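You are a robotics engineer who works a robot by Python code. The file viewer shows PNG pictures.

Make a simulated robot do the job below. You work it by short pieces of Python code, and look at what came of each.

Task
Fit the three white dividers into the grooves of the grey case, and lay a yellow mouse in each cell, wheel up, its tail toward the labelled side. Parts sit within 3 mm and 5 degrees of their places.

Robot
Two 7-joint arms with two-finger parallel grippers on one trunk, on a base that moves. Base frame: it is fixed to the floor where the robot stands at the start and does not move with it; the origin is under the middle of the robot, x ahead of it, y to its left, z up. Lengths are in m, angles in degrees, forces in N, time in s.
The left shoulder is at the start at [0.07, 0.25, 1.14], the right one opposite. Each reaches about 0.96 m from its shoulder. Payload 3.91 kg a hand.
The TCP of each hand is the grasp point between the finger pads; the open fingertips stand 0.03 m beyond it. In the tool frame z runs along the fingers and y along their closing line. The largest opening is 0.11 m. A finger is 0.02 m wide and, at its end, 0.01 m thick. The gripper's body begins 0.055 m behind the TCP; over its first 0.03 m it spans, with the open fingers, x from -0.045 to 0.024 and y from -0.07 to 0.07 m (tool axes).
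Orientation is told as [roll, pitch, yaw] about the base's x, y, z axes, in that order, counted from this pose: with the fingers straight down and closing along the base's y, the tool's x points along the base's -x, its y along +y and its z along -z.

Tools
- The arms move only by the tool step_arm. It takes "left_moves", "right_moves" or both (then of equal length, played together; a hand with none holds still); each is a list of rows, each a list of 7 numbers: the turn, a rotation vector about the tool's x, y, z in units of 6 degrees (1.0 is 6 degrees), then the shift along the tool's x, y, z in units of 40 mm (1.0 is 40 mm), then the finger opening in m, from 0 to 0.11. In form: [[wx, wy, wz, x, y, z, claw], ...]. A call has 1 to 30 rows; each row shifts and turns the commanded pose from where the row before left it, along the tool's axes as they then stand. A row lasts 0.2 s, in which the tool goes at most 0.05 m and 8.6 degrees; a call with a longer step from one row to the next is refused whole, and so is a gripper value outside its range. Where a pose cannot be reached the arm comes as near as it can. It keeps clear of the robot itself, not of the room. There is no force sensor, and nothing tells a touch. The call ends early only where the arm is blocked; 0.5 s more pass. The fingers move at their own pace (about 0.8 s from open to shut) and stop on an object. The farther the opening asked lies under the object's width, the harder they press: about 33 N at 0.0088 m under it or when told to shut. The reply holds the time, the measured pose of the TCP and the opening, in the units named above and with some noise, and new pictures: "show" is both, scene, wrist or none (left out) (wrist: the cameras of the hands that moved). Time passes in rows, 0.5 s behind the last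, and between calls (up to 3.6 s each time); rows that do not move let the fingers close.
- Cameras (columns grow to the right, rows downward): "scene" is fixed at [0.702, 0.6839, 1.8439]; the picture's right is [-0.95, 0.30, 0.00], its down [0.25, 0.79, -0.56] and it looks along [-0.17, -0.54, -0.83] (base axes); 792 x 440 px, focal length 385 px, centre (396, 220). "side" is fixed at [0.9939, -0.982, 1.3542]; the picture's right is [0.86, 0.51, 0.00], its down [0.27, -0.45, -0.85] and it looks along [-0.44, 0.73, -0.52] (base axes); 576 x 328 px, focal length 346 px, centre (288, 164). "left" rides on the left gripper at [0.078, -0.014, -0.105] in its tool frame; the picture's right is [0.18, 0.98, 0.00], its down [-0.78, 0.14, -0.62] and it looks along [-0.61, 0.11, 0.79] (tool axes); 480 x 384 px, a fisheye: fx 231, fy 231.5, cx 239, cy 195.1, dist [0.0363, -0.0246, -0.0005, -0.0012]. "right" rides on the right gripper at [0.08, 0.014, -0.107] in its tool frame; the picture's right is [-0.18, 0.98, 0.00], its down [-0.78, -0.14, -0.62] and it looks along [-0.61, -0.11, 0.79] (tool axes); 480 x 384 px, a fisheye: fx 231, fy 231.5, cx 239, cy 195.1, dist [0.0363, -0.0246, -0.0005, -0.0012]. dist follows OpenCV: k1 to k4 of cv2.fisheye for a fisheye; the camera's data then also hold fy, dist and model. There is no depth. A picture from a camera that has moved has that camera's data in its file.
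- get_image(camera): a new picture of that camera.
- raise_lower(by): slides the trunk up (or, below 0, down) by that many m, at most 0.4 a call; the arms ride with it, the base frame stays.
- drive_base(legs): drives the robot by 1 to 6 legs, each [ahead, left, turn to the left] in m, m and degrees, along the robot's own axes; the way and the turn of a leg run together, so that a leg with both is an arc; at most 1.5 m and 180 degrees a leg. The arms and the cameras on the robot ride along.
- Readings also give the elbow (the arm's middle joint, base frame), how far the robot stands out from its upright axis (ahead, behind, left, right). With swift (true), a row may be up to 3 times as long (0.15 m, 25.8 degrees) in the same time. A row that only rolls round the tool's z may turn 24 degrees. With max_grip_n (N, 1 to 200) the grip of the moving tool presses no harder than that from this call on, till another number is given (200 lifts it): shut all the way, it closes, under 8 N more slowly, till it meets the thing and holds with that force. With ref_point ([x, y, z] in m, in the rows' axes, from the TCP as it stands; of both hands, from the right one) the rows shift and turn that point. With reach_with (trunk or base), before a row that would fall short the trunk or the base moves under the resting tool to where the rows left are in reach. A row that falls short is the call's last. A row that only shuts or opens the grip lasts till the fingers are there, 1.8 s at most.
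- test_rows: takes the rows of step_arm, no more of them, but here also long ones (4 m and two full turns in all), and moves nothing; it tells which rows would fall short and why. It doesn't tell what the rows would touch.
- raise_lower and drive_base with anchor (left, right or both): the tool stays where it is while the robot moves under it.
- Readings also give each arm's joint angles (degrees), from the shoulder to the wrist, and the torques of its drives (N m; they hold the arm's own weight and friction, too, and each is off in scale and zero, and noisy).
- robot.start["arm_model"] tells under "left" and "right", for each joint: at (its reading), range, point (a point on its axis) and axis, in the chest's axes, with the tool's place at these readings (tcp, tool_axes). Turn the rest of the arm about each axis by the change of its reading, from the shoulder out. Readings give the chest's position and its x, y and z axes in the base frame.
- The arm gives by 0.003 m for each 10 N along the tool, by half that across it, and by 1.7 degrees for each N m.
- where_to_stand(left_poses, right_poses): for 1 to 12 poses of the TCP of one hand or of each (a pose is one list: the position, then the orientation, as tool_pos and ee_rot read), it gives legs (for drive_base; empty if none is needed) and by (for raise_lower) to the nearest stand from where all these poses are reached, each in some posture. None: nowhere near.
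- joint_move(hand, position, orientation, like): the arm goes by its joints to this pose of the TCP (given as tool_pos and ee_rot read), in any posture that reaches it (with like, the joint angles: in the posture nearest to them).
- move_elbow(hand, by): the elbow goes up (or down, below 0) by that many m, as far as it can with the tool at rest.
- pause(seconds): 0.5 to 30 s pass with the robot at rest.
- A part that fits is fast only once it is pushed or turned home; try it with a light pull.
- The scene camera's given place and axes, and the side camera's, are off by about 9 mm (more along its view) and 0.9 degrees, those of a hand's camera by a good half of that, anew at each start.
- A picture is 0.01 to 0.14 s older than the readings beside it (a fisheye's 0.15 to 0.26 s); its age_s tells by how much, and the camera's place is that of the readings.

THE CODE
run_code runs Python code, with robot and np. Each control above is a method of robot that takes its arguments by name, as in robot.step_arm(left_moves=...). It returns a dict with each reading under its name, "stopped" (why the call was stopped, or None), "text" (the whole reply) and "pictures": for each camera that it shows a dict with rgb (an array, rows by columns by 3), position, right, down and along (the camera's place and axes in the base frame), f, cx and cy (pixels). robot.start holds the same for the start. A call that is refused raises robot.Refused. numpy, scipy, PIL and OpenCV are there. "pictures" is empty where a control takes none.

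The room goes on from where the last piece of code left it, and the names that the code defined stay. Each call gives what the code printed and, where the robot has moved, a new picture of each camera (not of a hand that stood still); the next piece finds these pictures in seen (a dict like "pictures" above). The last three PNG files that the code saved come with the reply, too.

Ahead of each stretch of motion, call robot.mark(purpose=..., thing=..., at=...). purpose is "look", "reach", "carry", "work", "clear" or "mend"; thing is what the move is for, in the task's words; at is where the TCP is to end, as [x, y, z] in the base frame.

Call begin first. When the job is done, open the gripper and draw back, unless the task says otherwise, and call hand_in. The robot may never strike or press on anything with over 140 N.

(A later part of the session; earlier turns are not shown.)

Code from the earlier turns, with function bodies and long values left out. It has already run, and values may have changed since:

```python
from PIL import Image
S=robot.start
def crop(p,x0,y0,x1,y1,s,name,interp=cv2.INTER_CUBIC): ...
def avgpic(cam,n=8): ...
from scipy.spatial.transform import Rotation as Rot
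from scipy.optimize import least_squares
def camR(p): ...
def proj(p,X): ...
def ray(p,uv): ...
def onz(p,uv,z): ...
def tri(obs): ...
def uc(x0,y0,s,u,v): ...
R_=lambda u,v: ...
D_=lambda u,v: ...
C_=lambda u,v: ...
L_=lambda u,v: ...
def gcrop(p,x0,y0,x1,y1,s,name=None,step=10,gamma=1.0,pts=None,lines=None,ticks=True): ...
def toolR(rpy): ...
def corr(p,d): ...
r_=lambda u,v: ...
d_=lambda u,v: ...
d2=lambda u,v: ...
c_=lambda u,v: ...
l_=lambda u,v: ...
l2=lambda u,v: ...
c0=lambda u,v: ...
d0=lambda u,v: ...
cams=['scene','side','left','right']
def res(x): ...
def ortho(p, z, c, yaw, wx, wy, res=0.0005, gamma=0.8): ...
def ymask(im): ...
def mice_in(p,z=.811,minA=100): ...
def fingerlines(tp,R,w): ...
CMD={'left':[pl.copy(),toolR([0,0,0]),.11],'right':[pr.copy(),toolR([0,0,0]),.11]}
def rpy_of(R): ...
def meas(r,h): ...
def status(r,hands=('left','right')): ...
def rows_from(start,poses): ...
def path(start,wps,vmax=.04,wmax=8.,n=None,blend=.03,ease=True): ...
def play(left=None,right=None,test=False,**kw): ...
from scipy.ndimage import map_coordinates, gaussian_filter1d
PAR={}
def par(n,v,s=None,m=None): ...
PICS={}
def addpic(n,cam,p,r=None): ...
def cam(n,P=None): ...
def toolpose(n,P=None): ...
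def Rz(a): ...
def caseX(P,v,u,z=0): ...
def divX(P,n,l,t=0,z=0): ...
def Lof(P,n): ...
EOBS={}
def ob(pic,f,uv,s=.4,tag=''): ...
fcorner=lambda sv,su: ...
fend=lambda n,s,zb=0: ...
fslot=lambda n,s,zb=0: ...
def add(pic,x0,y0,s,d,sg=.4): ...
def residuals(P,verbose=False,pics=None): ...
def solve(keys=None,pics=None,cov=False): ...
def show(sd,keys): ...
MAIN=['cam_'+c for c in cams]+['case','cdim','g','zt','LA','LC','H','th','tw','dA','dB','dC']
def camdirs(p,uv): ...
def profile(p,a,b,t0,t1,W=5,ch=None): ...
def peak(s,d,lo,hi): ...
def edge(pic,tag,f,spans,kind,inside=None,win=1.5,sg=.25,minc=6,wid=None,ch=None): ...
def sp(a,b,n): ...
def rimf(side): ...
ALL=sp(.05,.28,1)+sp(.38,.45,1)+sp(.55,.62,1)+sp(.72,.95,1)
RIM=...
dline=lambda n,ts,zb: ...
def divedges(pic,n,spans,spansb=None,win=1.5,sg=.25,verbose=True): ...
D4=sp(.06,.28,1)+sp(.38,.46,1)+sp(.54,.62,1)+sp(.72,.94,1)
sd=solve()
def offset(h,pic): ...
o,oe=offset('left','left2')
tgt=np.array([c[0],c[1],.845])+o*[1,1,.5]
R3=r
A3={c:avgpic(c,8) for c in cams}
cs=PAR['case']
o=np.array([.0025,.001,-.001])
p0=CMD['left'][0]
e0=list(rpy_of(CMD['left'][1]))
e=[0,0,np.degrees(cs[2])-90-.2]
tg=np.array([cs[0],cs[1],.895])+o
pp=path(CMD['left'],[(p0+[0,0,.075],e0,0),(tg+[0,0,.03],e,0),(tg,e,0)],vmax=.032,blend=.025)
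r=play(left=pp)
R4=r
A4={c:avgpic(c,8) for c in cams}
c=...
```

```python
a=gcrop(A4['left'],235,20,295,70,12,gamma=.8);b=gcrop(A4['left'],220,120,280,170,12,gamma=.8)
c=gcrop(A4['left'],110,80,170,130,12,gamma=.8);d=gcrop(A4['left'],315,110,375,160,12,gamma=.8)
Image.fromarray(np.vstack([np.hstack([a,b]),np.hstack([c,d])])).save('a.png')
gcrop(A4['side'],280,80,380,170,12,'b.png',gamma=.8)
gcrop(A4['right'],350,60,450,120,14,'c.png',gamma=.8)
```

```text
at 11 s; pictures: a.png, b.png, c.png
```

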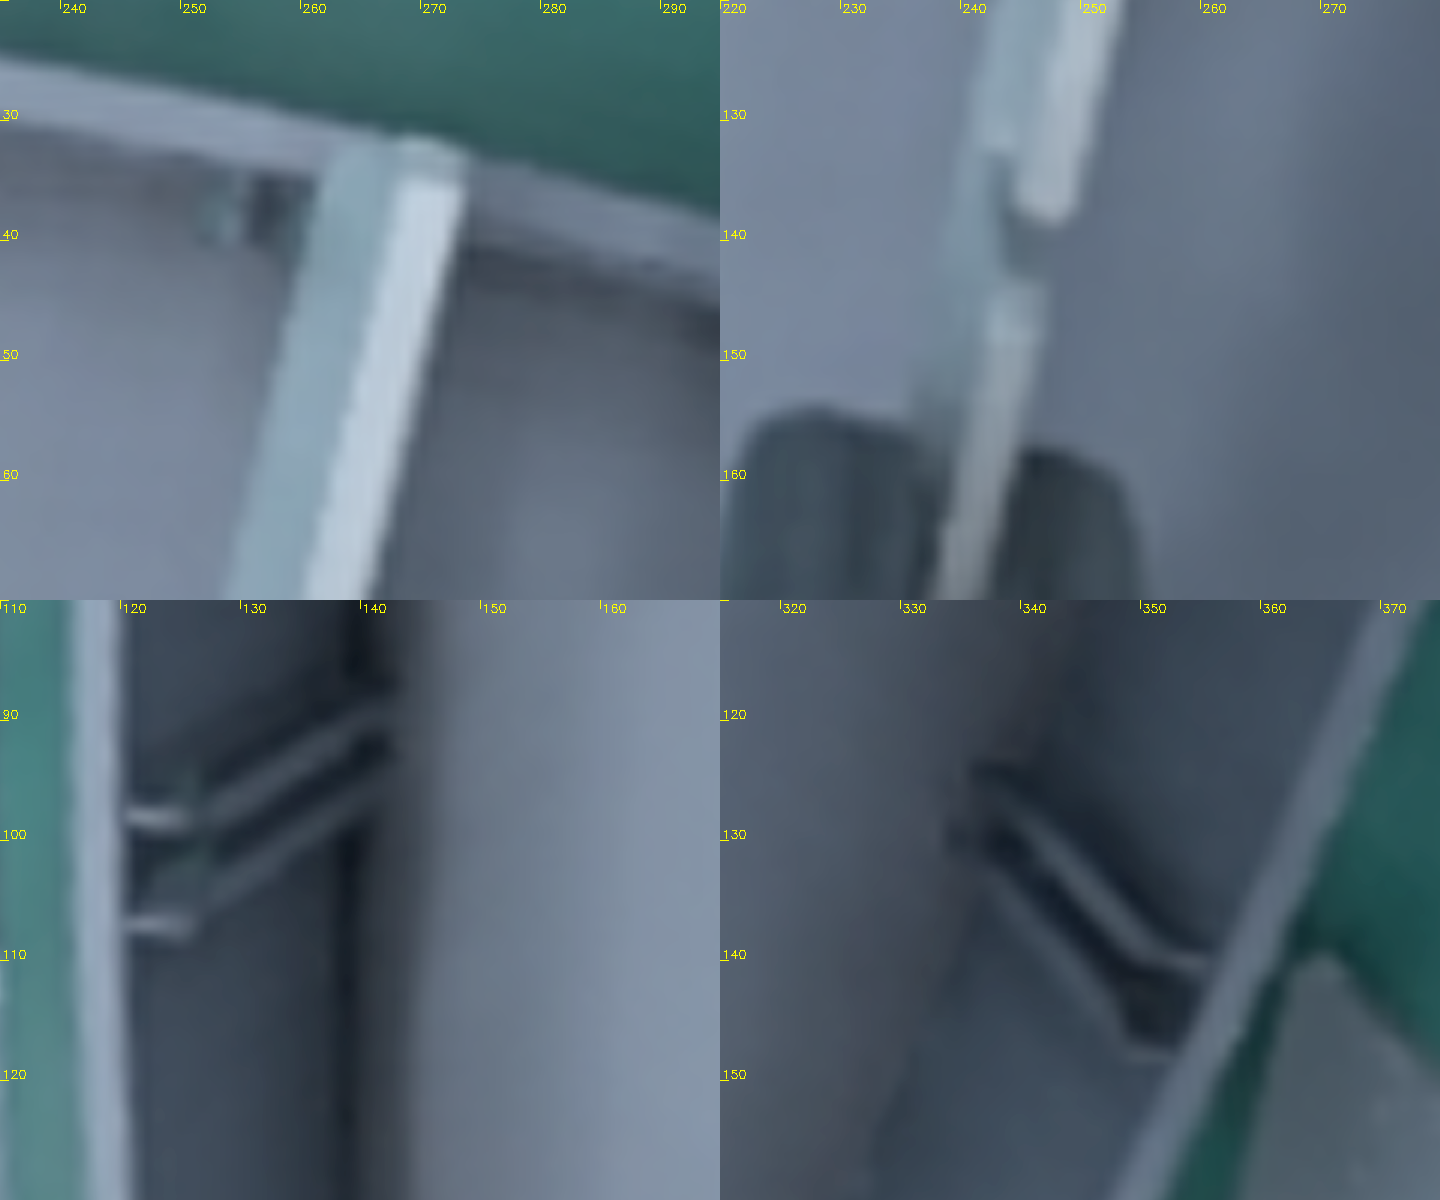

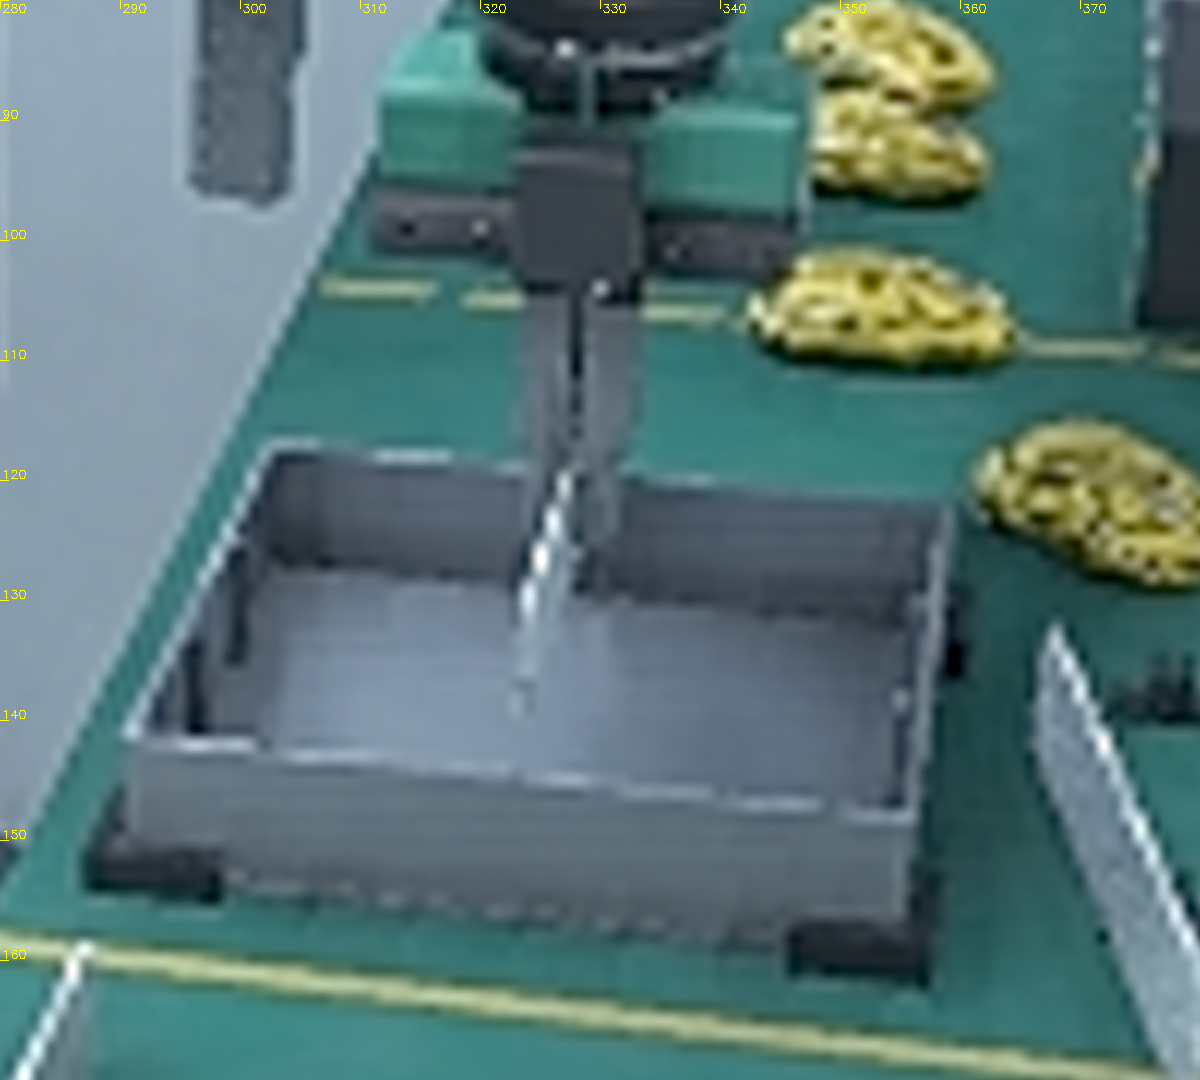

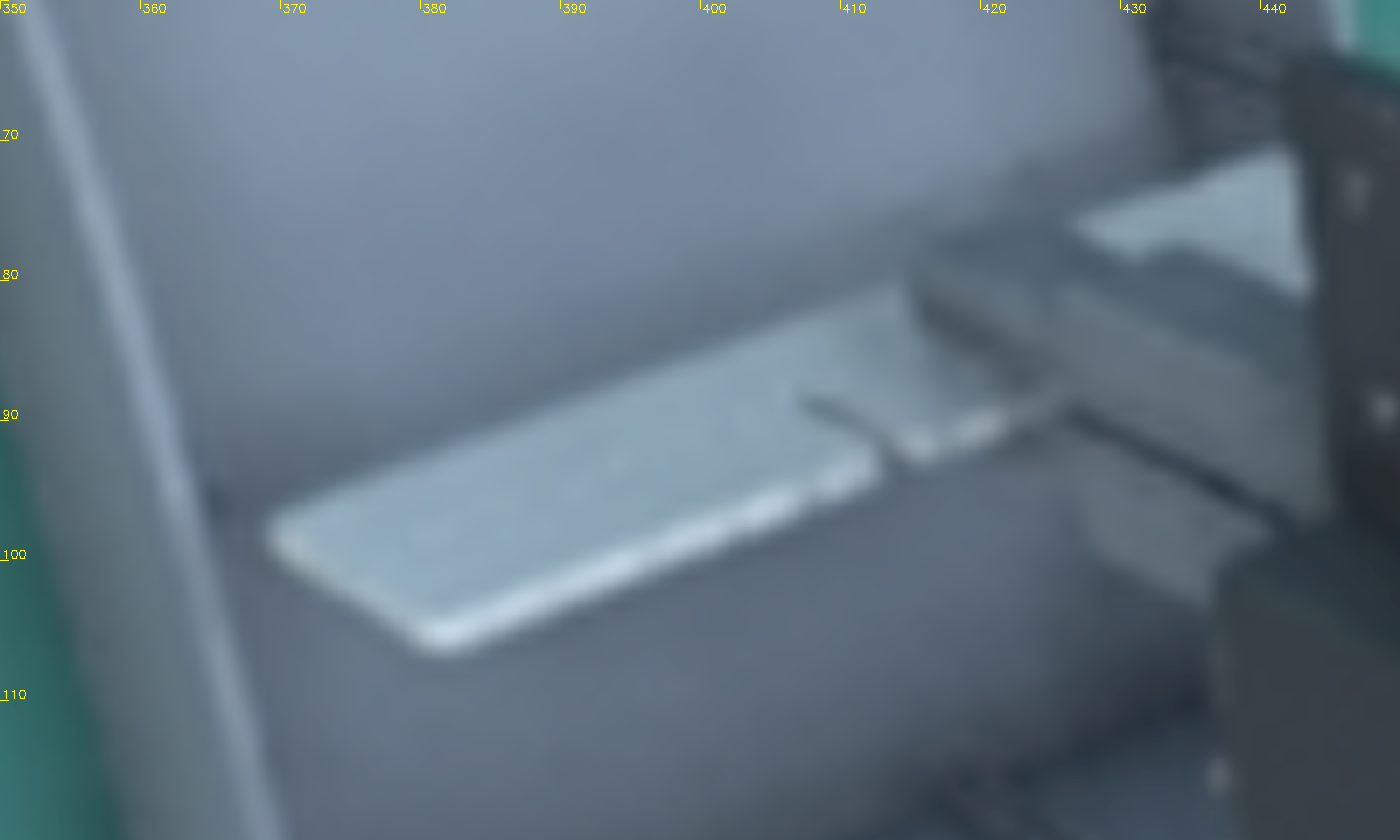

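```python
def rims(pic,d,win=1.5):
    for s_,spn in d.items():
        o=edge(pic,'rim'+s_,rimf(s_),spn,'ridge',wid=.0035,win=win);print(pic,s_,np.array(o).tolist())
# held divider: pose parameter in world, tied to the tool by priors
HELD={}
def held(n,pic,l,z,flip,sl=.0012,sz=.0012,sp_=.006):
    t,R=toolpose(pic);ex=R[:,0]*flip;c=t+R@[l,0,z]
    par(n,[c[0],c[1],np.arctan2(ex[1],ex[0]),c[2],0,0]);HELD[n]=(pic,l,z,flip,sl,sz,sp_)
def intool(n,P=None):
    P=PAR if P is None else P;pic,l,z,flip=HELD[n][:4];t,R=toolpose(pic,P);c=divX(P,n,0)
    ex=R.T@(divX(P,n,flip)-c);ez=R.T@(divX(P,n,0,0,1)-c);return np.r_[R.T@(c-t),ex[1],ex[2],ez[1]]
_res0=residuals
def residuals(P,verbose=False,pics=None):
    o=[_res0(P,verbose,pics)]
    for n,(pic,l,z,flip,sl,sz,sp_) in HELD.items():
        o.append((intool(n,P)-[l,0,z,0,0,0])/[sl,.0003,sz,.003,sp_,.005])
    return np.concatenate(o)
t3,Rt3=meas(R3,'left');c=divX(PAR,'dC',0);it=Rt3.T@(c-t3);print(it)
held('hC4','left4',it[0],it[2],1)
ob('left4',lambda P:divX(P,'hC4',P['LC'][0]/2,0,-.0015),[271,31.8],.4,'end')
ob('left4',lambda P:divX(P,'hC4',P['g'][0],0,0),[245.9,142.3],1.,'slot')
ob('left4',fcorner(-1,1),[60+246/4,83/4],.4,'c_nl');ob('left4',fcorner(1,1),[60+1297/4,303/4],.4,'c_fl')
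ob('right4',fcorner(-1,-1),[310+232/7,247/7],.4,'c_nr');ob('right4',fcorner(1,-1),[310+456/7,1043/7],.4,'c_fr')
ob('right4',lambda P:divX(P,'hC4',-P['g'][0],0,0),[350+897/14,60+457/14],.4,'slot')
ob('right4',lambda P:divX(P,'hC4',-P['LC'][0]/2+.0006,0,-.0006),[350+436/14,60+640/14],.4,'end')
ob('right4',lambda P:divX(P,'hC4',-P['LC'][0]/2+.0006,0,-P['H'][0]+.0006),[350+277/14,60+535/14],.4,'endb')
par('ribd',.004,.002);par('ribz',-.002,.002);par('ribo',.004,.002)
rib=lambda sv,su,k:(lambda P:caseX(P,sv*(P['cdim'][0]-P['tw'][0]/2-P['ribd'][0]/2),su*P['g'][0]+k*P['ribo'][0],P['ribz'][0]))
ob('left4',rib(-1,1,1),[110+158/12,80+218/12],.4,'rib');ob('left4',rib(-1,1,-1),[110+158/12,80+324/12],.4,'rib')
ob('left4',rib(1,1,1),[315+(1187-720)/12,110+363/12],.4,'rib');ob('left4',rib(1,1,-1),[315+(1157-720)/12,110+456/12],.4,'rib')
ob('left4',rib(-1,-1,1),[60+260/4,663/4],.5,'rib');ob('left4',rib(-1,-1,-1),[60+266/4,690/4],.5,'rib')
sd=solve()
for it_ in range(2):
    rims('left4',{'l':[(.05,.2),(.2,.4),(.6,.75),(.75,.95)],'n':sp(.1,.95,5),'f':sp(.1,.95,5)})
    rims('right4',{'n':[(.05,.25)],'r':ALL,'f':sp(.05,.6,3)})
    divedges('left4','hC4',sp(.72,.96,3),sp(.72,.94,2));divedges('right4','hC4',sp(.05,.28,2),sp(.05,.4,3))
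    print(edge('left4','hCridge',dline('hC4',0,0),sp(.72,.96,3)+[(.57,.62)],'ridge',wid=.003))
    sd=solve()
show(sd,MAIN+['hC4','ribd','ribz','ribo','n_left4','n_right4']);_=residuals(PAR,.7)
def rel(n,P=None):
    P=PAR if P is None else P;c=P['case'];X=Rz(c[2]).T@(divX(P,n,0)-caseX(P,0,0))
    return X*1000,(np.degrees(P[n][2]-c[2])+45)%90-45,np.degrees(P[n][4:])
print('rel',rel('hC4'),'intool',intool('hC4'))
```

```text
[0.0007 0.0013 0.0055]
cost 73.1 567
left4 l [[-0.63, 1.02], [-0.75, 0.97], [0.17, 1.47], [0.01, 1.5]]
left4 n [[-0.2, 1.02], [-0.22, 0.98], [-0.25, 0.99], [-0.26, 0.95], [-0.21, 0.99]]
left4 f [[-0.11, 1.12], [-0.06, 1.17], [0.06, 1.15], [0.12, 1.16], [0.18, 1.15]]
right4 n [[-0.38, 1.02]]
right4 r [[0.02, 1.08], [-0.05, 1.11], [0.01, 1.11], [-0.08, 1.18]]
right4 f [[0.1, 1.34], [0.08, 1.32], [-0.05, 1.25]]
left4 hC4 [np.float64(-0.55), np.float64(-0.28), np.float64(-0.17)] [np.float64(0.47), np.float64(0.54)]
right4 hC4 [np.float64(0.04), np.float64(0.04)] [np.float64(-0.2), np.float64(-0.12), np.float64(-0.04)]
[(np.float64(0.04), np.float64(0.84)), (np.float64(0.3), np.float64(0.86)), (np.float64(0.42), np.float64(0.86)), (np.float64(-0.15), np.float64(0.88))]
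cost 80.6 603
left4 l [[-0.27, 1.02], [-0.44, 0.97], [0.33, 1.47], [0.1, 1.5]]
left4 n [[0.04, 1.02], [0.01, 0.98], [-0.03, 0.99], [-0.06, 0.95], [-0.04, 0.99]]
left4 f [[-0.02, 1.12], [-0.02, 1.17], [0.05, 1.16], [0.05, 1.16], [0.04, 1.15]]
right4 n [[-0.24, 1.02]]
right4 r [[0.04, 1.08], [-0.03, 1.11], [0.03, 1.11], [-0.05, 1.18]]
right4 f [[0.07, 1.34], [0.06, 1.32], [-0.07, 1.25]]
left4 hC4 [np.float64(-0.32), np.float64(-0.09), np.float64(-0.02)] [np.float64(0.17), np.float64(0.17)]
right4 hC4 [np.float64(0.11), np.float64(0.12)] [np.float64(-0.21), np.float64(-0.13), np.float64(-0.05)]
[(np.float64(-0.0), np.float64(0.84)), (np.float64(0.2), np.float64(0.86)), (np.float64(0.27), np.float64(0.86)), (np.float64(-0.1), np.float64(0.88))]
cost 80.6 603
cam_scene [-0.0024 -0.0067 -0.0009 -0.0208  0.0026 -0.0032] +- [0.0028 0.0037 0.0029 0.0031 0.0024 0.0021]
cam_side [ 0.0007  0.0041  0.0045  0.0042  0.001  -0.0022] +- [0.0024 0.0017 0.0026 0.0014 0.0021 0.0019]
cam_left [ 0.0012  0.0007 -0.0155 -0.001   0.0071 -0.0097] +- [0.0004 0.0008 0.0007 0.0017 0.0018 0.0017]
cam_right [-0.0016 -0.0036 -0.0058 -0.001  -0.0081  0.0007] +- [0.001  0.0013 0.001  0.0023 0.0021 0.0021]
case [ 0.5703 -0.0143 17.8899  0.8436] +- [0.0004 0.0005 0.1103 0.0009]
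cdim [0.1013 0.0979] +- [0.0002 0.0002]
g [0.0321] +- [0.0002]
zt [0.8001] +- [0.001]
LA [0.1953] +- [0.0009]
LC [0.1901] +- [0.0006]
H [0.0374] +- [0.0006]
th [0.0029] +- [0.0002]
tw [0.0034] +- [0.0009]
dA [  0.5743  -0.3211 107.8559   0.8388  -0.0566   0.0704] +- [0.0008 0.001  0.1932 0.0011 0.1695 0.1733]
dB [  0.7388  -0.0307 120.4343   0.8422  -0.0308   0.5362] +- [0.0006 0.0007 0.1673 0.0009 0.2513 0.6231]
dC [  0.8081   0.063  107.8225   0.8416  -0.0337   0.9698] +- [0.0006 0.0006 0.1566 0.001  0.151  1.0023]
hC4 [ 0.5703 -0.0118  1.8869  0.8911 -0.0032  0.0003] +- [0.0004 0.0005 0.0024 0.0009 0.0055 0.0043]
ribd [0.0036] +- [0.0011]
ribz [-0.0015] +- [0.0005]
ribo [0.0038] +- [0.0002]
n_left4 [ 0.0001 -0.0003 -0.0002 -0.0002  0.0001  0.0013] +- [0.0004 0.0004 0.0004 0.0014 0.0014 0.0013]
n_right4 [ 0.0001 -0.0005 -0.0003 -0.0017 -0.0003 -0.0004] +- [0.0004 0.0005 0.0005 0.0017 0.0014 0.0013]
right0 {'dA_l': (-0.9, -0.4), 'dC_lb': (-1.3, -0.5), 'sA_b': (-0.0, 0.9)}
side0 {'dA_l': (0.2, -1.3), 'dA_r': (0.1, -1.0), 'dC_r': (0.2, -0.9)}
left0 {'c_nr': (-1.9, -0.3), 'c_fr': (-1.1, 0.7), 'dA_l': (0.4, -0.8), 'dB_l': (0.2, -0.8), 'dB_rb': (1.2, -0.8)}
scene0 {'dA_lb': (0.2, 1.4), 'dB_l': (-0.6, -1.4), 'dC_l': (-1.1, -2.4)}
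left1 {'c_fr': (-0.8, 0.3), 'dB_l': (-0.8, 0.3)}
right1 {'dC_lb': (-0.7, 0.0)}
left2 {}
scene2 {}
left4 {'rib': (1.1, 0.1)}
right4 {}
left4 riml [-0.26 -0.42  0.32  0.1 ]
rel (array([ 0.8286,  2.3135, 47.4997]), np.float64(0.2217358103424658), array([-0.1825,  0.0194])) intool [ 0.0006  0.      0.0052  0.0011  0.0001 -0.0016]
at 11 s; pictures: none, as the robot has not moved
```

```python
NP=[5];RR={};AA={}
def snap(r,cs=cams,n=6):
    i=NP[0];NP[0]+=1;RR[i]=r;AA[i]={c:avgpic(c,n) for c in cs}
    for c in cs: addpic(c+str(i),c,AA[i][c],r)
    return i
def locate(pic,d,wins=(3,1.5),quiet=True):
    for w in wins:
        for s_,spn in d.items():
            o=edge(pic,'rim'+s_,rimf(s_),spn,'ridge',wid=.0035,win=w)
            if not quiet: print(pic,s_,np.round(np.array(o),2).tolist())
        P0=dict(PAR);k='n_'+pic
        def f(x):
            P=dict(PAR);P[k]=x;return _res0(P,pics=[pic])
        PAR[k]=least_squares(f,PAR[k],x_scale=.001,loss='soft_l1',f_scale=1.5).x
    print(pic,'noise',PAR[k]*1000,'n',sum(len(v[1]) for kk,v in EOBS.items() if kk[0]==pic))
def heldrel(n,pic):
    """pose of the held divider against the case, if it has not slipped since its fit"""
    t0,R0=toolpose(HELD[n][0]);t,R=toolpose(pic);M=lambda X:t+R@R0.T@(X-t0)
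    c=PAR['case'];L=Lof(PAR,n)/2;cf=lambda X:Rz(c[2]).T@(M(X)-caseX(PAR,0,0))*1000
    a,b,m=cf(divX(PAR,n,L,0,-PAR['H'][0])),cf(divX(PAR,n,-L,0,-PAR['H'][0])),cf(divX(PAR,n,0,0,-PAR['H'][0]))
    yaw=(np.degrees(np.arctan2(*(a-b)[[1,0]]))+45)%90-45
    print('bottom ends',np.round(a,1),np.round(b,1),'mid',np.round(m,2),'yaw',round(yaw,2));return m/1000,yaw
def shift(h,dv=0,du=0,dz=0,dyaw=0,n=2,w=None):
    p,R,w0=CMD[h];w=w0 if w is None else w;q=p+Rz(PAR['case'][2])@[dv,du,dz]
    return [(p+(q-p)*k/n,Rz(np.radians(dyaw)*k/n)@R,w) for k in range(1,n+1)]
LR={'l':[(.05,.2),(.2,.4),(.6,.75),(.75,.95)],'n':sp(.15,.95,5),'f':sp(.15,.95,5)}
r=play(left=shift('left',-.0008,-.0023,-.008,-.2,n=3));status(r,['left'])
i=snap(r);locate(f'left{i}',LR,quiet=False);heldrel('hC4',f'left{i}')
gcrop(AA[i]['left'],90,0,410,240,4,'a.png',gamma=.8)
```

```text
t 11.8 stopped None
left [0.5695, -0.0151, 0.8889] [-0.1, 0.2, -72.0] w 0.0015 | cmd [ 0.5726 -0.0159  0.886 ] [  0.     0.   -72.49]
   q [75.4, 28.3, -84.6, 121.4, 78.1, -95.4, 19.8] tq [19.26, 0.29, 8.11, 3.02, -0.15, -0.01, 0.34] el [0.5587, 0.3526, 1.05]
left5 l [[0.33, 1.0], [0.33, 0.98]]
left5 n [[-0.88, 1.0], [-0.97, 1.0], [-1.05, 0.99], [-1.14, 0.98], [-1.13, 0.99]]
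left5 f [[-0.11, 1.15], [-0.06, 1.14], [-0.07, 1.16], [0.01, 1.14], [0.09, 1.16]]
left5 l [[0.05, 1.0], [0.01, 0.98], [-0.24, 1.03], [-0.32, 1.11]]
left5 n [[-0.02, 1.0], [-0.04, 0.99], [-0.05, 0.99], [-0.07, 0.98], [-0.01, 0.99]]
left5 f [[-0.05, 1.14], [-0.01, 1.14], [-0.02, 1.15], [0.04, 1.14], [0.12, 1.15]]
left5 noise [ 0.4371  0.3495 -0.7227 -0.1358 -0.3404 -0.4633] n 14
bottom ends [-0.5 95.3  2.2] [ -0.4 -94.7   1.6] mid [-0.43  0.32  1.93] yaw 0.02
at 12 s; pictures: scene, left, side, a.png
```

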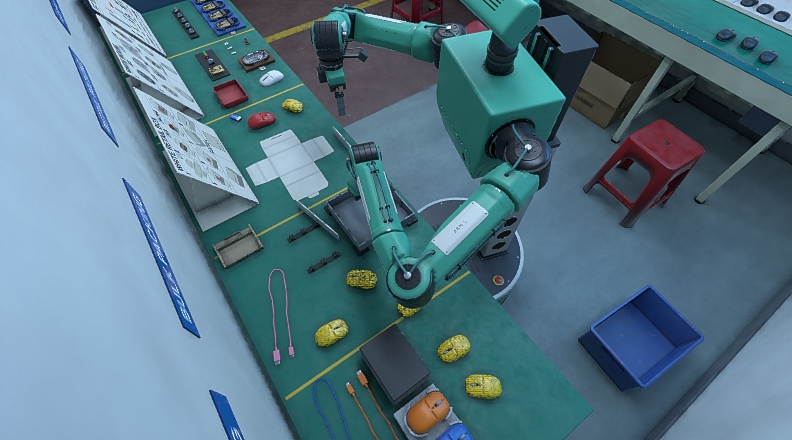

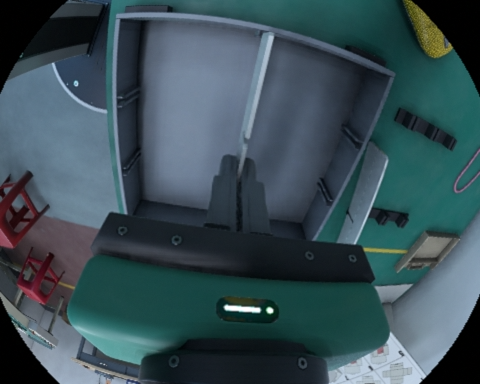

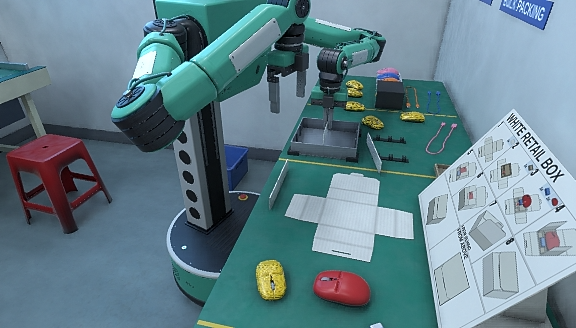

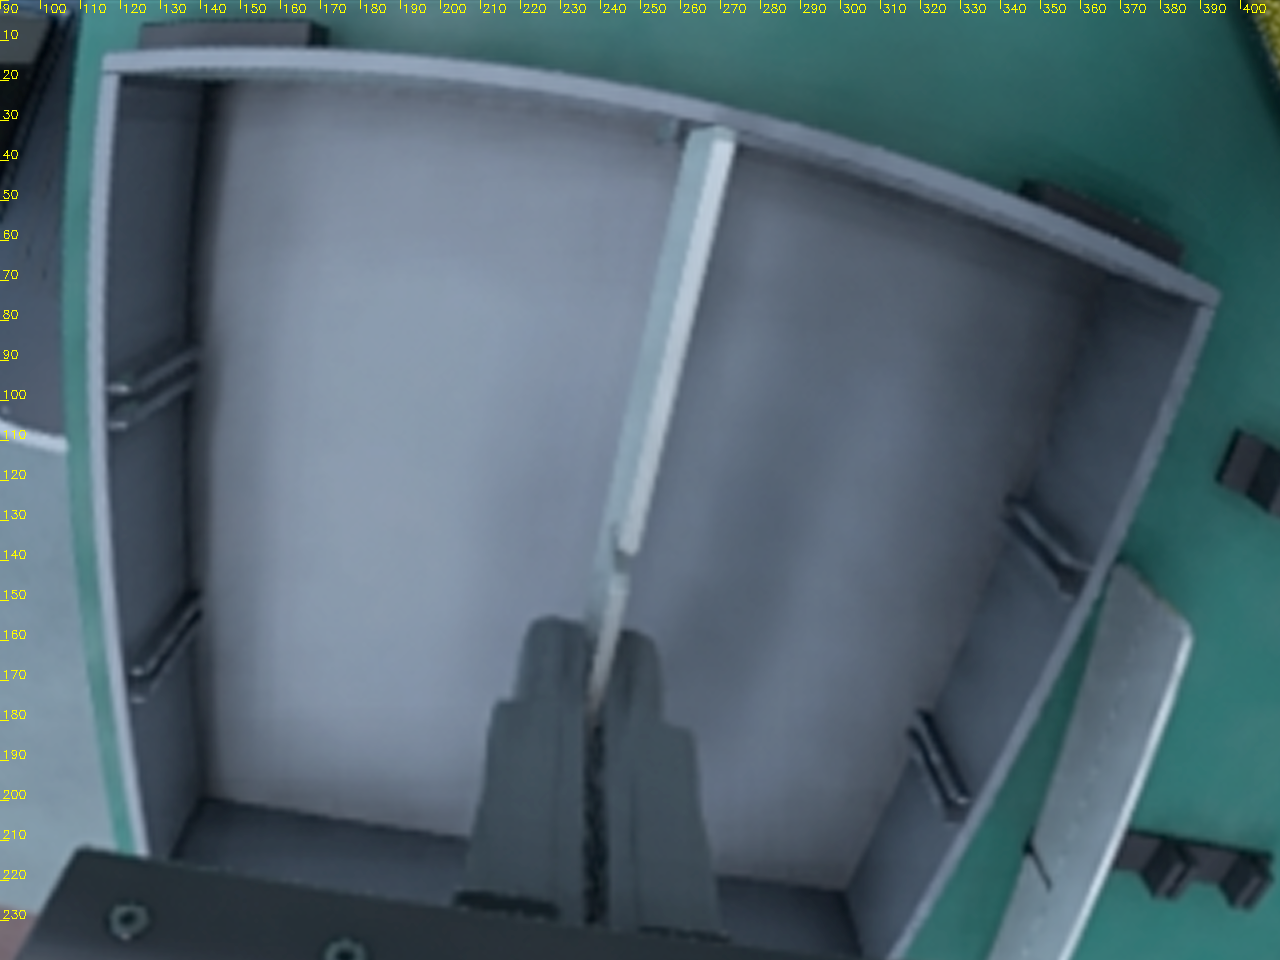

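```python
r=play(left=shift('left',.0003,-.0003,-.008,0,n=3)+[(q[0]+Rz(PAR['case'][2])@[.0003,-.0003,-.008],q[1],q[2]) for q in shift('left',0,0,-.02,0,n=3)]);status(r,['left'])
i=snap(r);locate(f'left{i}',{'n':sp(.15,.9,5),'f':sp(.15,.9,5),'l':[(.25,.42),(.58,.75)]});heldrel('hC4',f'left{i}')
def overlay_held(n,pic):
    t0,R0=toolpose(HELD[n][0]);t,R=toolpose(pic);L=Lof(PAR,n)/2;p=cam(pic);out=[]
    for ts in(-1,1):
        for zb in(0,1): out.append(proj(p,[t+R@R0.T@(divX(PAR,n,l,ts*PAR['th'][0]/2,-zb*PAR['H'][0])-t0) for l in np.linspace(-L,L,30)]))
    return out
gcrop(AA[i]['left'],60,0,440,250,4,'a.png',gamma=.8)
gcrop(AA[i]['right'],320,10,470,160,7,'b.png',gamma=.8)
```

```text
t 13.5 stopped None
left [0.5707, -0.0173, 0.8586] [0.0, 0.2, -72.2] w 0.0015 | cmd [ 0.5729 -0.016   0.858 ] [  0.     0.   -72.49]
   q [73.5, 28.3, -87.3, 120.3, 74.7, -93.0, 18.8] tq [18.9, -0.21, 8.34, 3.6, -0.53, 0.43, 0.25] el [0.5549, 0.3552, 1.0391]
left6 noise [-0.257   0.993  -1.3412 -0.4453  0.0568 -0.8895] n 12
bottom ends [ -0.   93.7 -28.7] [ -0.7 -96.4 -29.3] mid [ -0.37  -1.32 -28.99] yaw -0.2
at 13 s; pictures: scene, left, side, a.png, b.png
```

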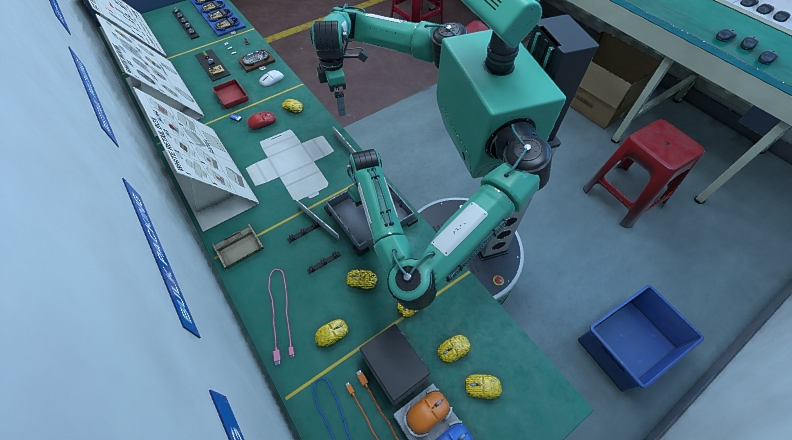

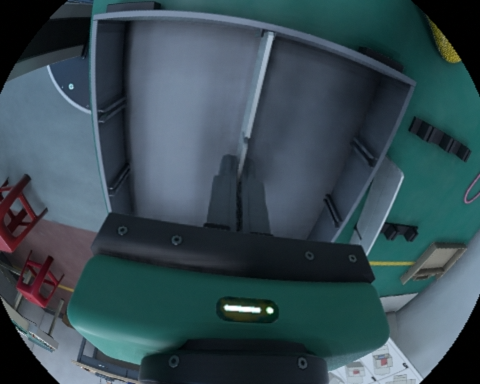

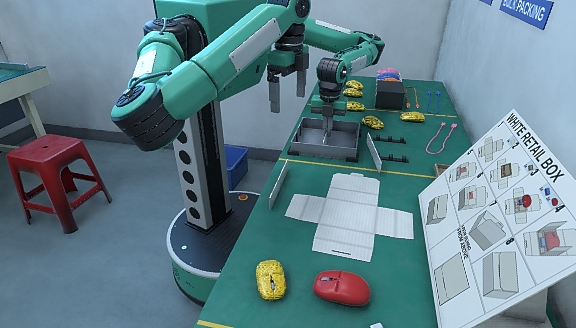

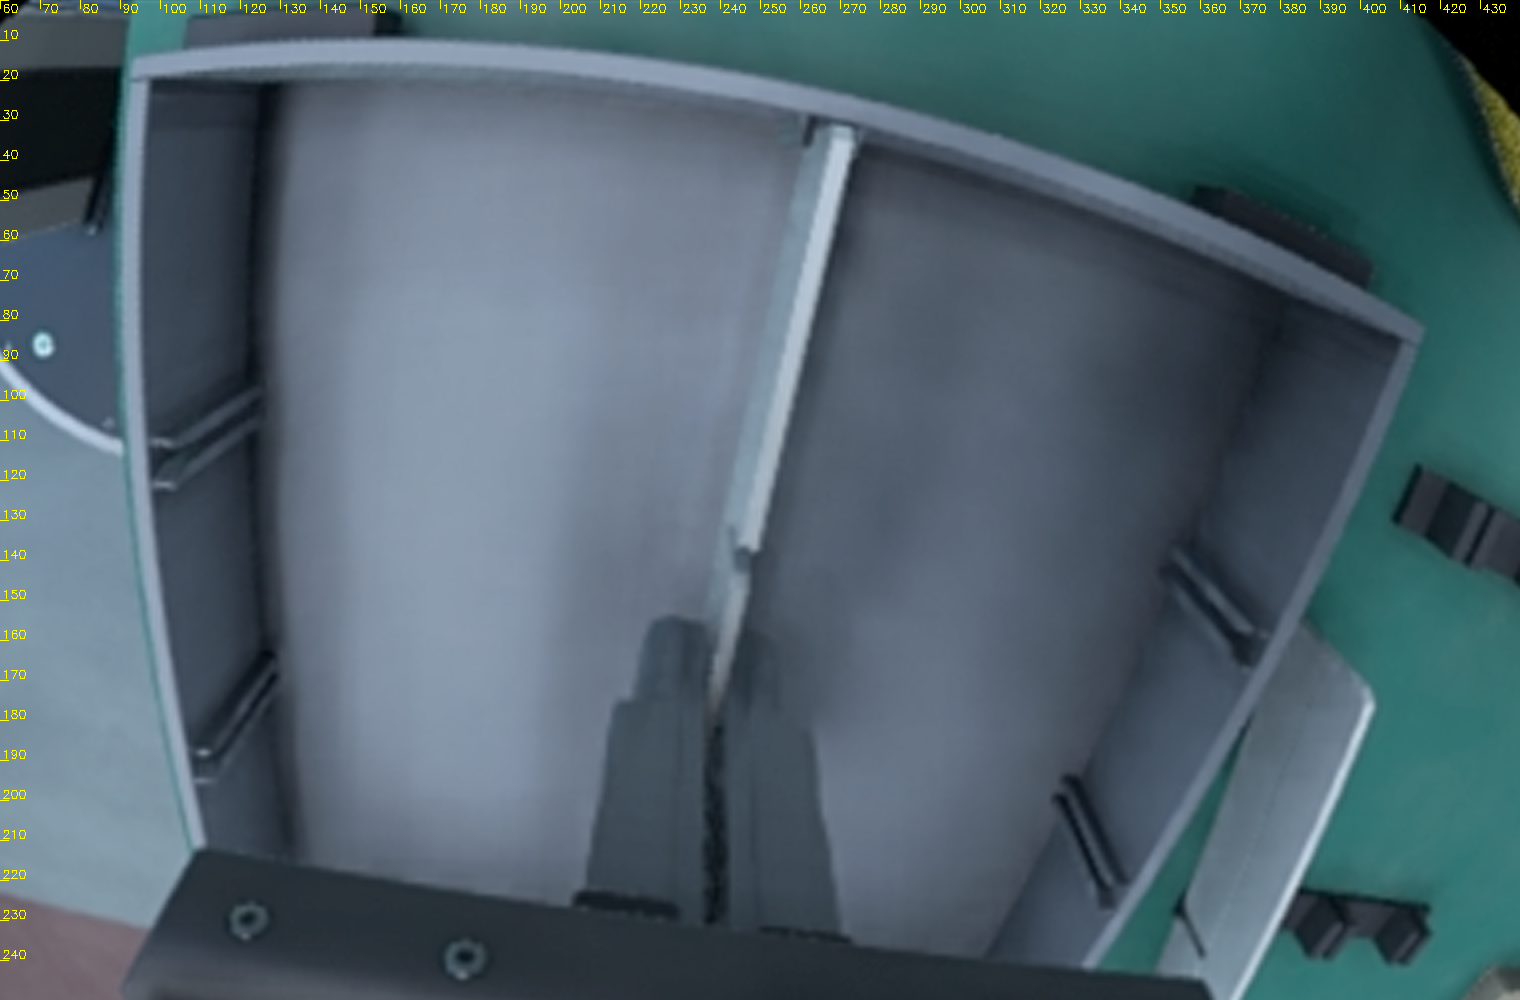

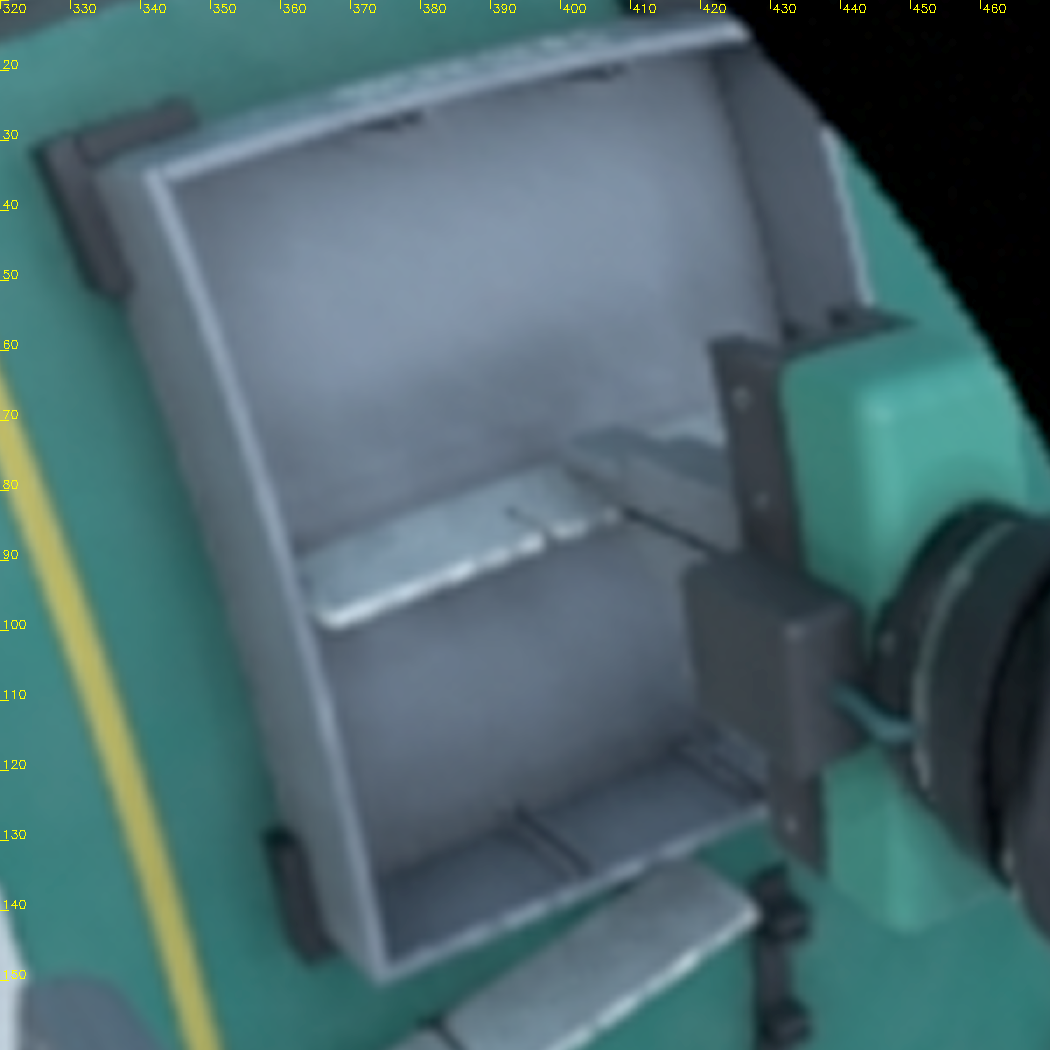

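```python
robot.mark(purpose='work',thing='white divider with two slots',at=[.5703,-.0143,.846])
r=play(left=shift('left',.0002,.001,-.0135,0.1,n=4));status(r,['left'])
i=snap(r);locate(f'left{i}',{'n':sp(.15,.85,5),'f':sp(.2,.9,5),'l':[(.25,.42),(.58,.75)]});heldrel('hC4',f'left{i}')
gcrop(AA[i]['left'],60,0,440,250,4,'a.png',gamma=.8,lines=overlay_held('hC4',f'left{i}'))
```

```text
t 14.6 stopped None
left [0.5708, -0.0153, 0.8465] [0.0, 0.3, -72.2] w 0.0015 | cmd [ 0.5728 -0.015   0.8445] [  0.     0.   -72.39]
   q [72.3, 28.5, -88.1, 119.7, 73.2, -92.1, 18.3] tq [19.97, 0.85, 6.71, 3.25, -0.39, -0.17, 0.16] el [0.5519, 0.3564, 1.0323]
left7 noise [-1.1123 -0.2083  0.1687 -0.9975  0.2144  0.9191] n 9
bottom ends [ -0.7  94.8 -39.2] [ -1.  -95.3 -40. ] mid [ -0.86  -0.28 -39.58] yaw -0.1
at 15 s; pictures: scene, left, side, a.png
```

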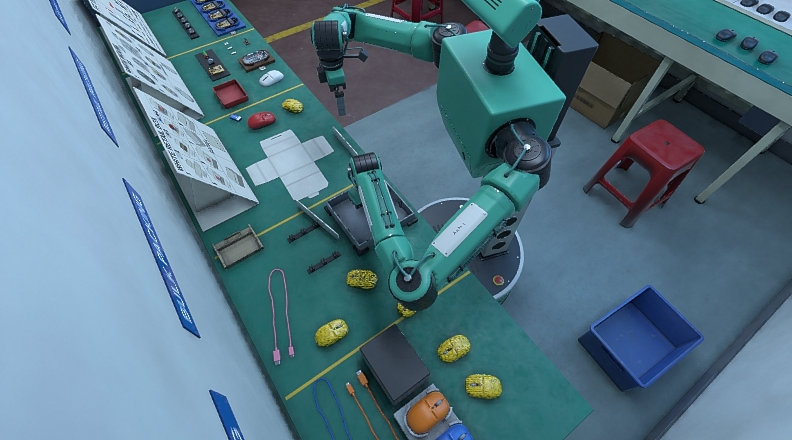

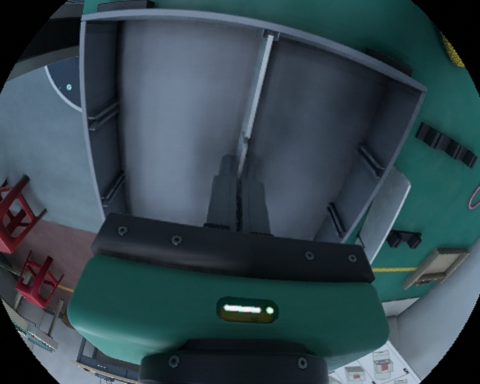

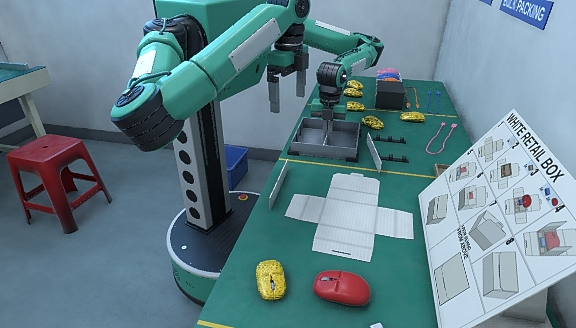

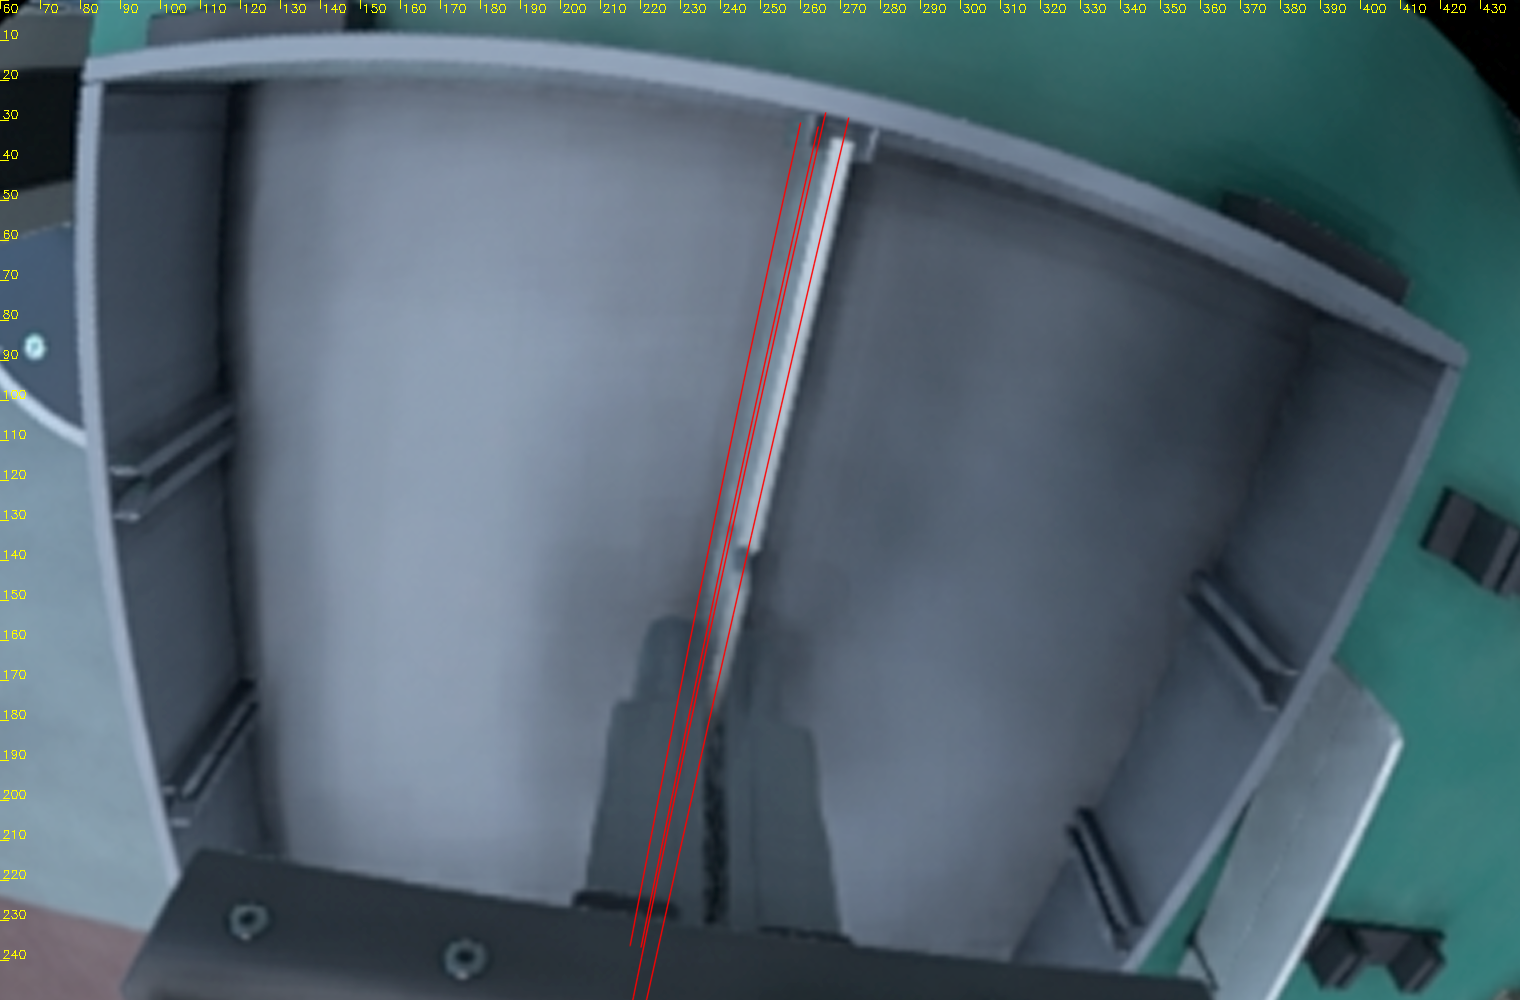

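```python
MOUNT={}
for h in('left','right'):
    t,R=meas(S,h);p=S['pictures'][h];MOUNT[h]=(R.T@(p['position']-t),R.T@camR(p));print(h,MOUNT[h][0])
def tool_from(p,h):
    R=camR(p)@MOUNT[h][1].T;return p['position']-R@MOUNT[h][0],R
for n,e in PICS.items():
    if e['cam']=='left':
        t,R=tool_from(e['p'],'left');t2,R2_=meas(e['r'],'left');print(n,t,np.round(rpy_of(R),2),np.round((t-t2)*1000,1),np.round(rpy_of(R)-rpy_of(R2_),2))
def toolpose(n,P=None):
    P=PAR if P is None else P;e=PICS[n];d=P['n_'+n]
    if 'tp' not in e: e['tp']=tool_from(e['p'],e['cam'])
    t,R=e['tp'];return t+d[:3],Rot.from_rotvec(d[3:]).as_matrix()@R
par('fd',.040,.004)
floorf=lambda side:(lambda P:tuple(caseX(P,x*(P['cdim'][0]-P['tw'][0]/2),y*(P['cdim'][1]-P['tw'][0]/2),-P['fd'][0]) for x,y in {'n':((-1,-1),(-1,1)),'f':((1,-1),(1,1)),'r':((-1,-1),(1,-1)),'l':((-1,1),(1,1))}[side]))
sd=solve();show(sd,MAIN+['hC4']);print(intool('hC4'))
for i in(4,5,6,7): heldrel('hC4',f'left{i}');print(toolpose(f'left{i}')[0])
def seg(p,a,b,n=20): return proj(p,np.linspace(a,b,n))
p=cam('left7')
gcrop(AA[7]['left'],60,0,440,250,4,'a.png',gamma=.6,lines=overlay_held('hC4','left7')+[seg(p,*floorf(s)(PAR)) for s in'nfrl'])
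p=cam('left5')
gcrop(AA[5]['left'],60,0,440,250,4,'b.png',gamma=.6,lines=[seg(p,*floorf(s)(PAR)) for s in'nfrl'])
```

```text
left [ 0.0783 -0.0144 -0.1043]
right [ 0.0809  0.0148 -0.1059]
left0 [0.5389 0.166  1.0584] [-0.   0.1 -0.1] [ 0. -0.  0.] [-0.  0. -0.]
left1 [0.6776 0.0971 1.0596] [-0.06  0.21  0.  ] [-0.8  0.3  2.2] [-0.16  0.01  0.  ]
left2 [0.8068 0.0624 0.9076] [ -0.06   0.07 -72.2 ] [1.4 0.6 1.8] [-0.06  0.07 -0.1 ]
left3 [0.8088 0.063  0.8473] [ -0.32   0.19 -72.14] [1.4 1.3 0.5] [-0.12 -0.01 -0.14]
left4 [ 0.5698 -0.0115  0.8973] [ -0.14   0.2  -72.18] [-0.6  0.6  0.8] [-0.04 -0.   -0.28]
left5 [ 0.5698 -0.016   0.8893] [ -0.16   0.16 -72.14] [ 0.3 -0.9  0.4] [-0.06 -0.04 -0.14]
left6 [ 0.5708 -0.0156  0.8616] [ -0.1    0.24 -72.29] [0.1 1.7 3. ] [-0.1   0.04 -0.09]
left7 [ 0.5721 -0.0155  0.8476] [ -0.08   0.22 -72.42] [ 1.3 -0.2  1.1] [-0.08 -0.08 -0.22]
cost 90.0 675
cam_scene [-0.0024 -0.0065 -0.0003 -0.0205  0.0027 -0.003 ] +- [0.0028 0.0036 0.0028 0.0031 0.0023 0.0021]
cam_side [ 0.0004  0.0037  0.0051  0.0042  0.0012 -0.0021] +- [0.0024 0.0017 0.0025 0.0014 0.0021 0.0019]
cam_left [ 0.0012  0.0003 -0.0156 -0.0021  0.0065 -0.0095] +- [0.0004 0.0007 0.0007 0.0013 0.0018 0.0016]
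cam_right [-0.0015 -0.0038 -0.0061 -0.0014 -0.0085  0.0009] +- [0.001  0.0013 0.001  0.0022 0.0021 0.002 ]
case [ 0.5701 -0.0143 17.8742  0.844 ] +- [0.0004 0.0005 0.1042 0.0008]
cdim [0.1012 0.0979] +- [0.0002 0.0002]
g [0.0321] +- [0.0002]
zt [0.8005] +- [0.001]
LA [0.1952] +- [0.0009]
LC [0.19] +- [0.0006]
H [0.0374] +- [0.0006]
th [0.0028] +- [0.0002]
tw [0.0034] +- [0.0009]
dA [  0.5741  -0.321  107.8391   0.8392  -0.056    0.0739] +- [0.0008 0.001  0.1914 0.0011 0.1694 0.1742]
dB [  0.7385  -0.0308 120.4103   0.8426  -0.0019   0.5359] +- [0.0006 0.0007 0.1649 0.0009 0.2501 0.6221]
dC [  0.8079   0.0628 107.8199   0.842   -0.0377   0.9213] +- [0.0006 0.0007 0.1537 0.001  0.1514 0.9975]
hC4 [ 0.5701 -0.0119  1.8849  0.8918 -0.002   0.0008] +- [0.0004 0.0005 0.0024 0.0009 0.0056 0.0043]
[ 0.0001  0.      0.0057 -0.0017  0.0015 -0.0018]
bottom ends [ 0.5 97.4 10.6] [  0.9 -92.6  10.2] mid [ 0.68  2.38 10.38] yaw 0.12
[ 0.5701 -0.012   0.8974]
bottom ends [-0.3 93.6  1.9] [ -0.1 -96.4   1.7] mid [-0.24 -1.41  1.81] yaw 0.06
[ 0.5704 -0.0159  0.8889]
bottom ends [  0.6  94.5 -26.2] [  0.2 -95.5 -26.7] mid [  0.37  -0.49 -26.49] yaw -0.12
[ 0.5707 -0.0149  0.8606]
bottom ends [  0.8  93.6 -38.8] [  0.3 -96.4 -39.1] mid [  0.53  -1.42 -38.95] yaw -0.14
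[ 0.5711 -0.0157  0.8481]
at 15 s; pictures: a.png, b.png
```

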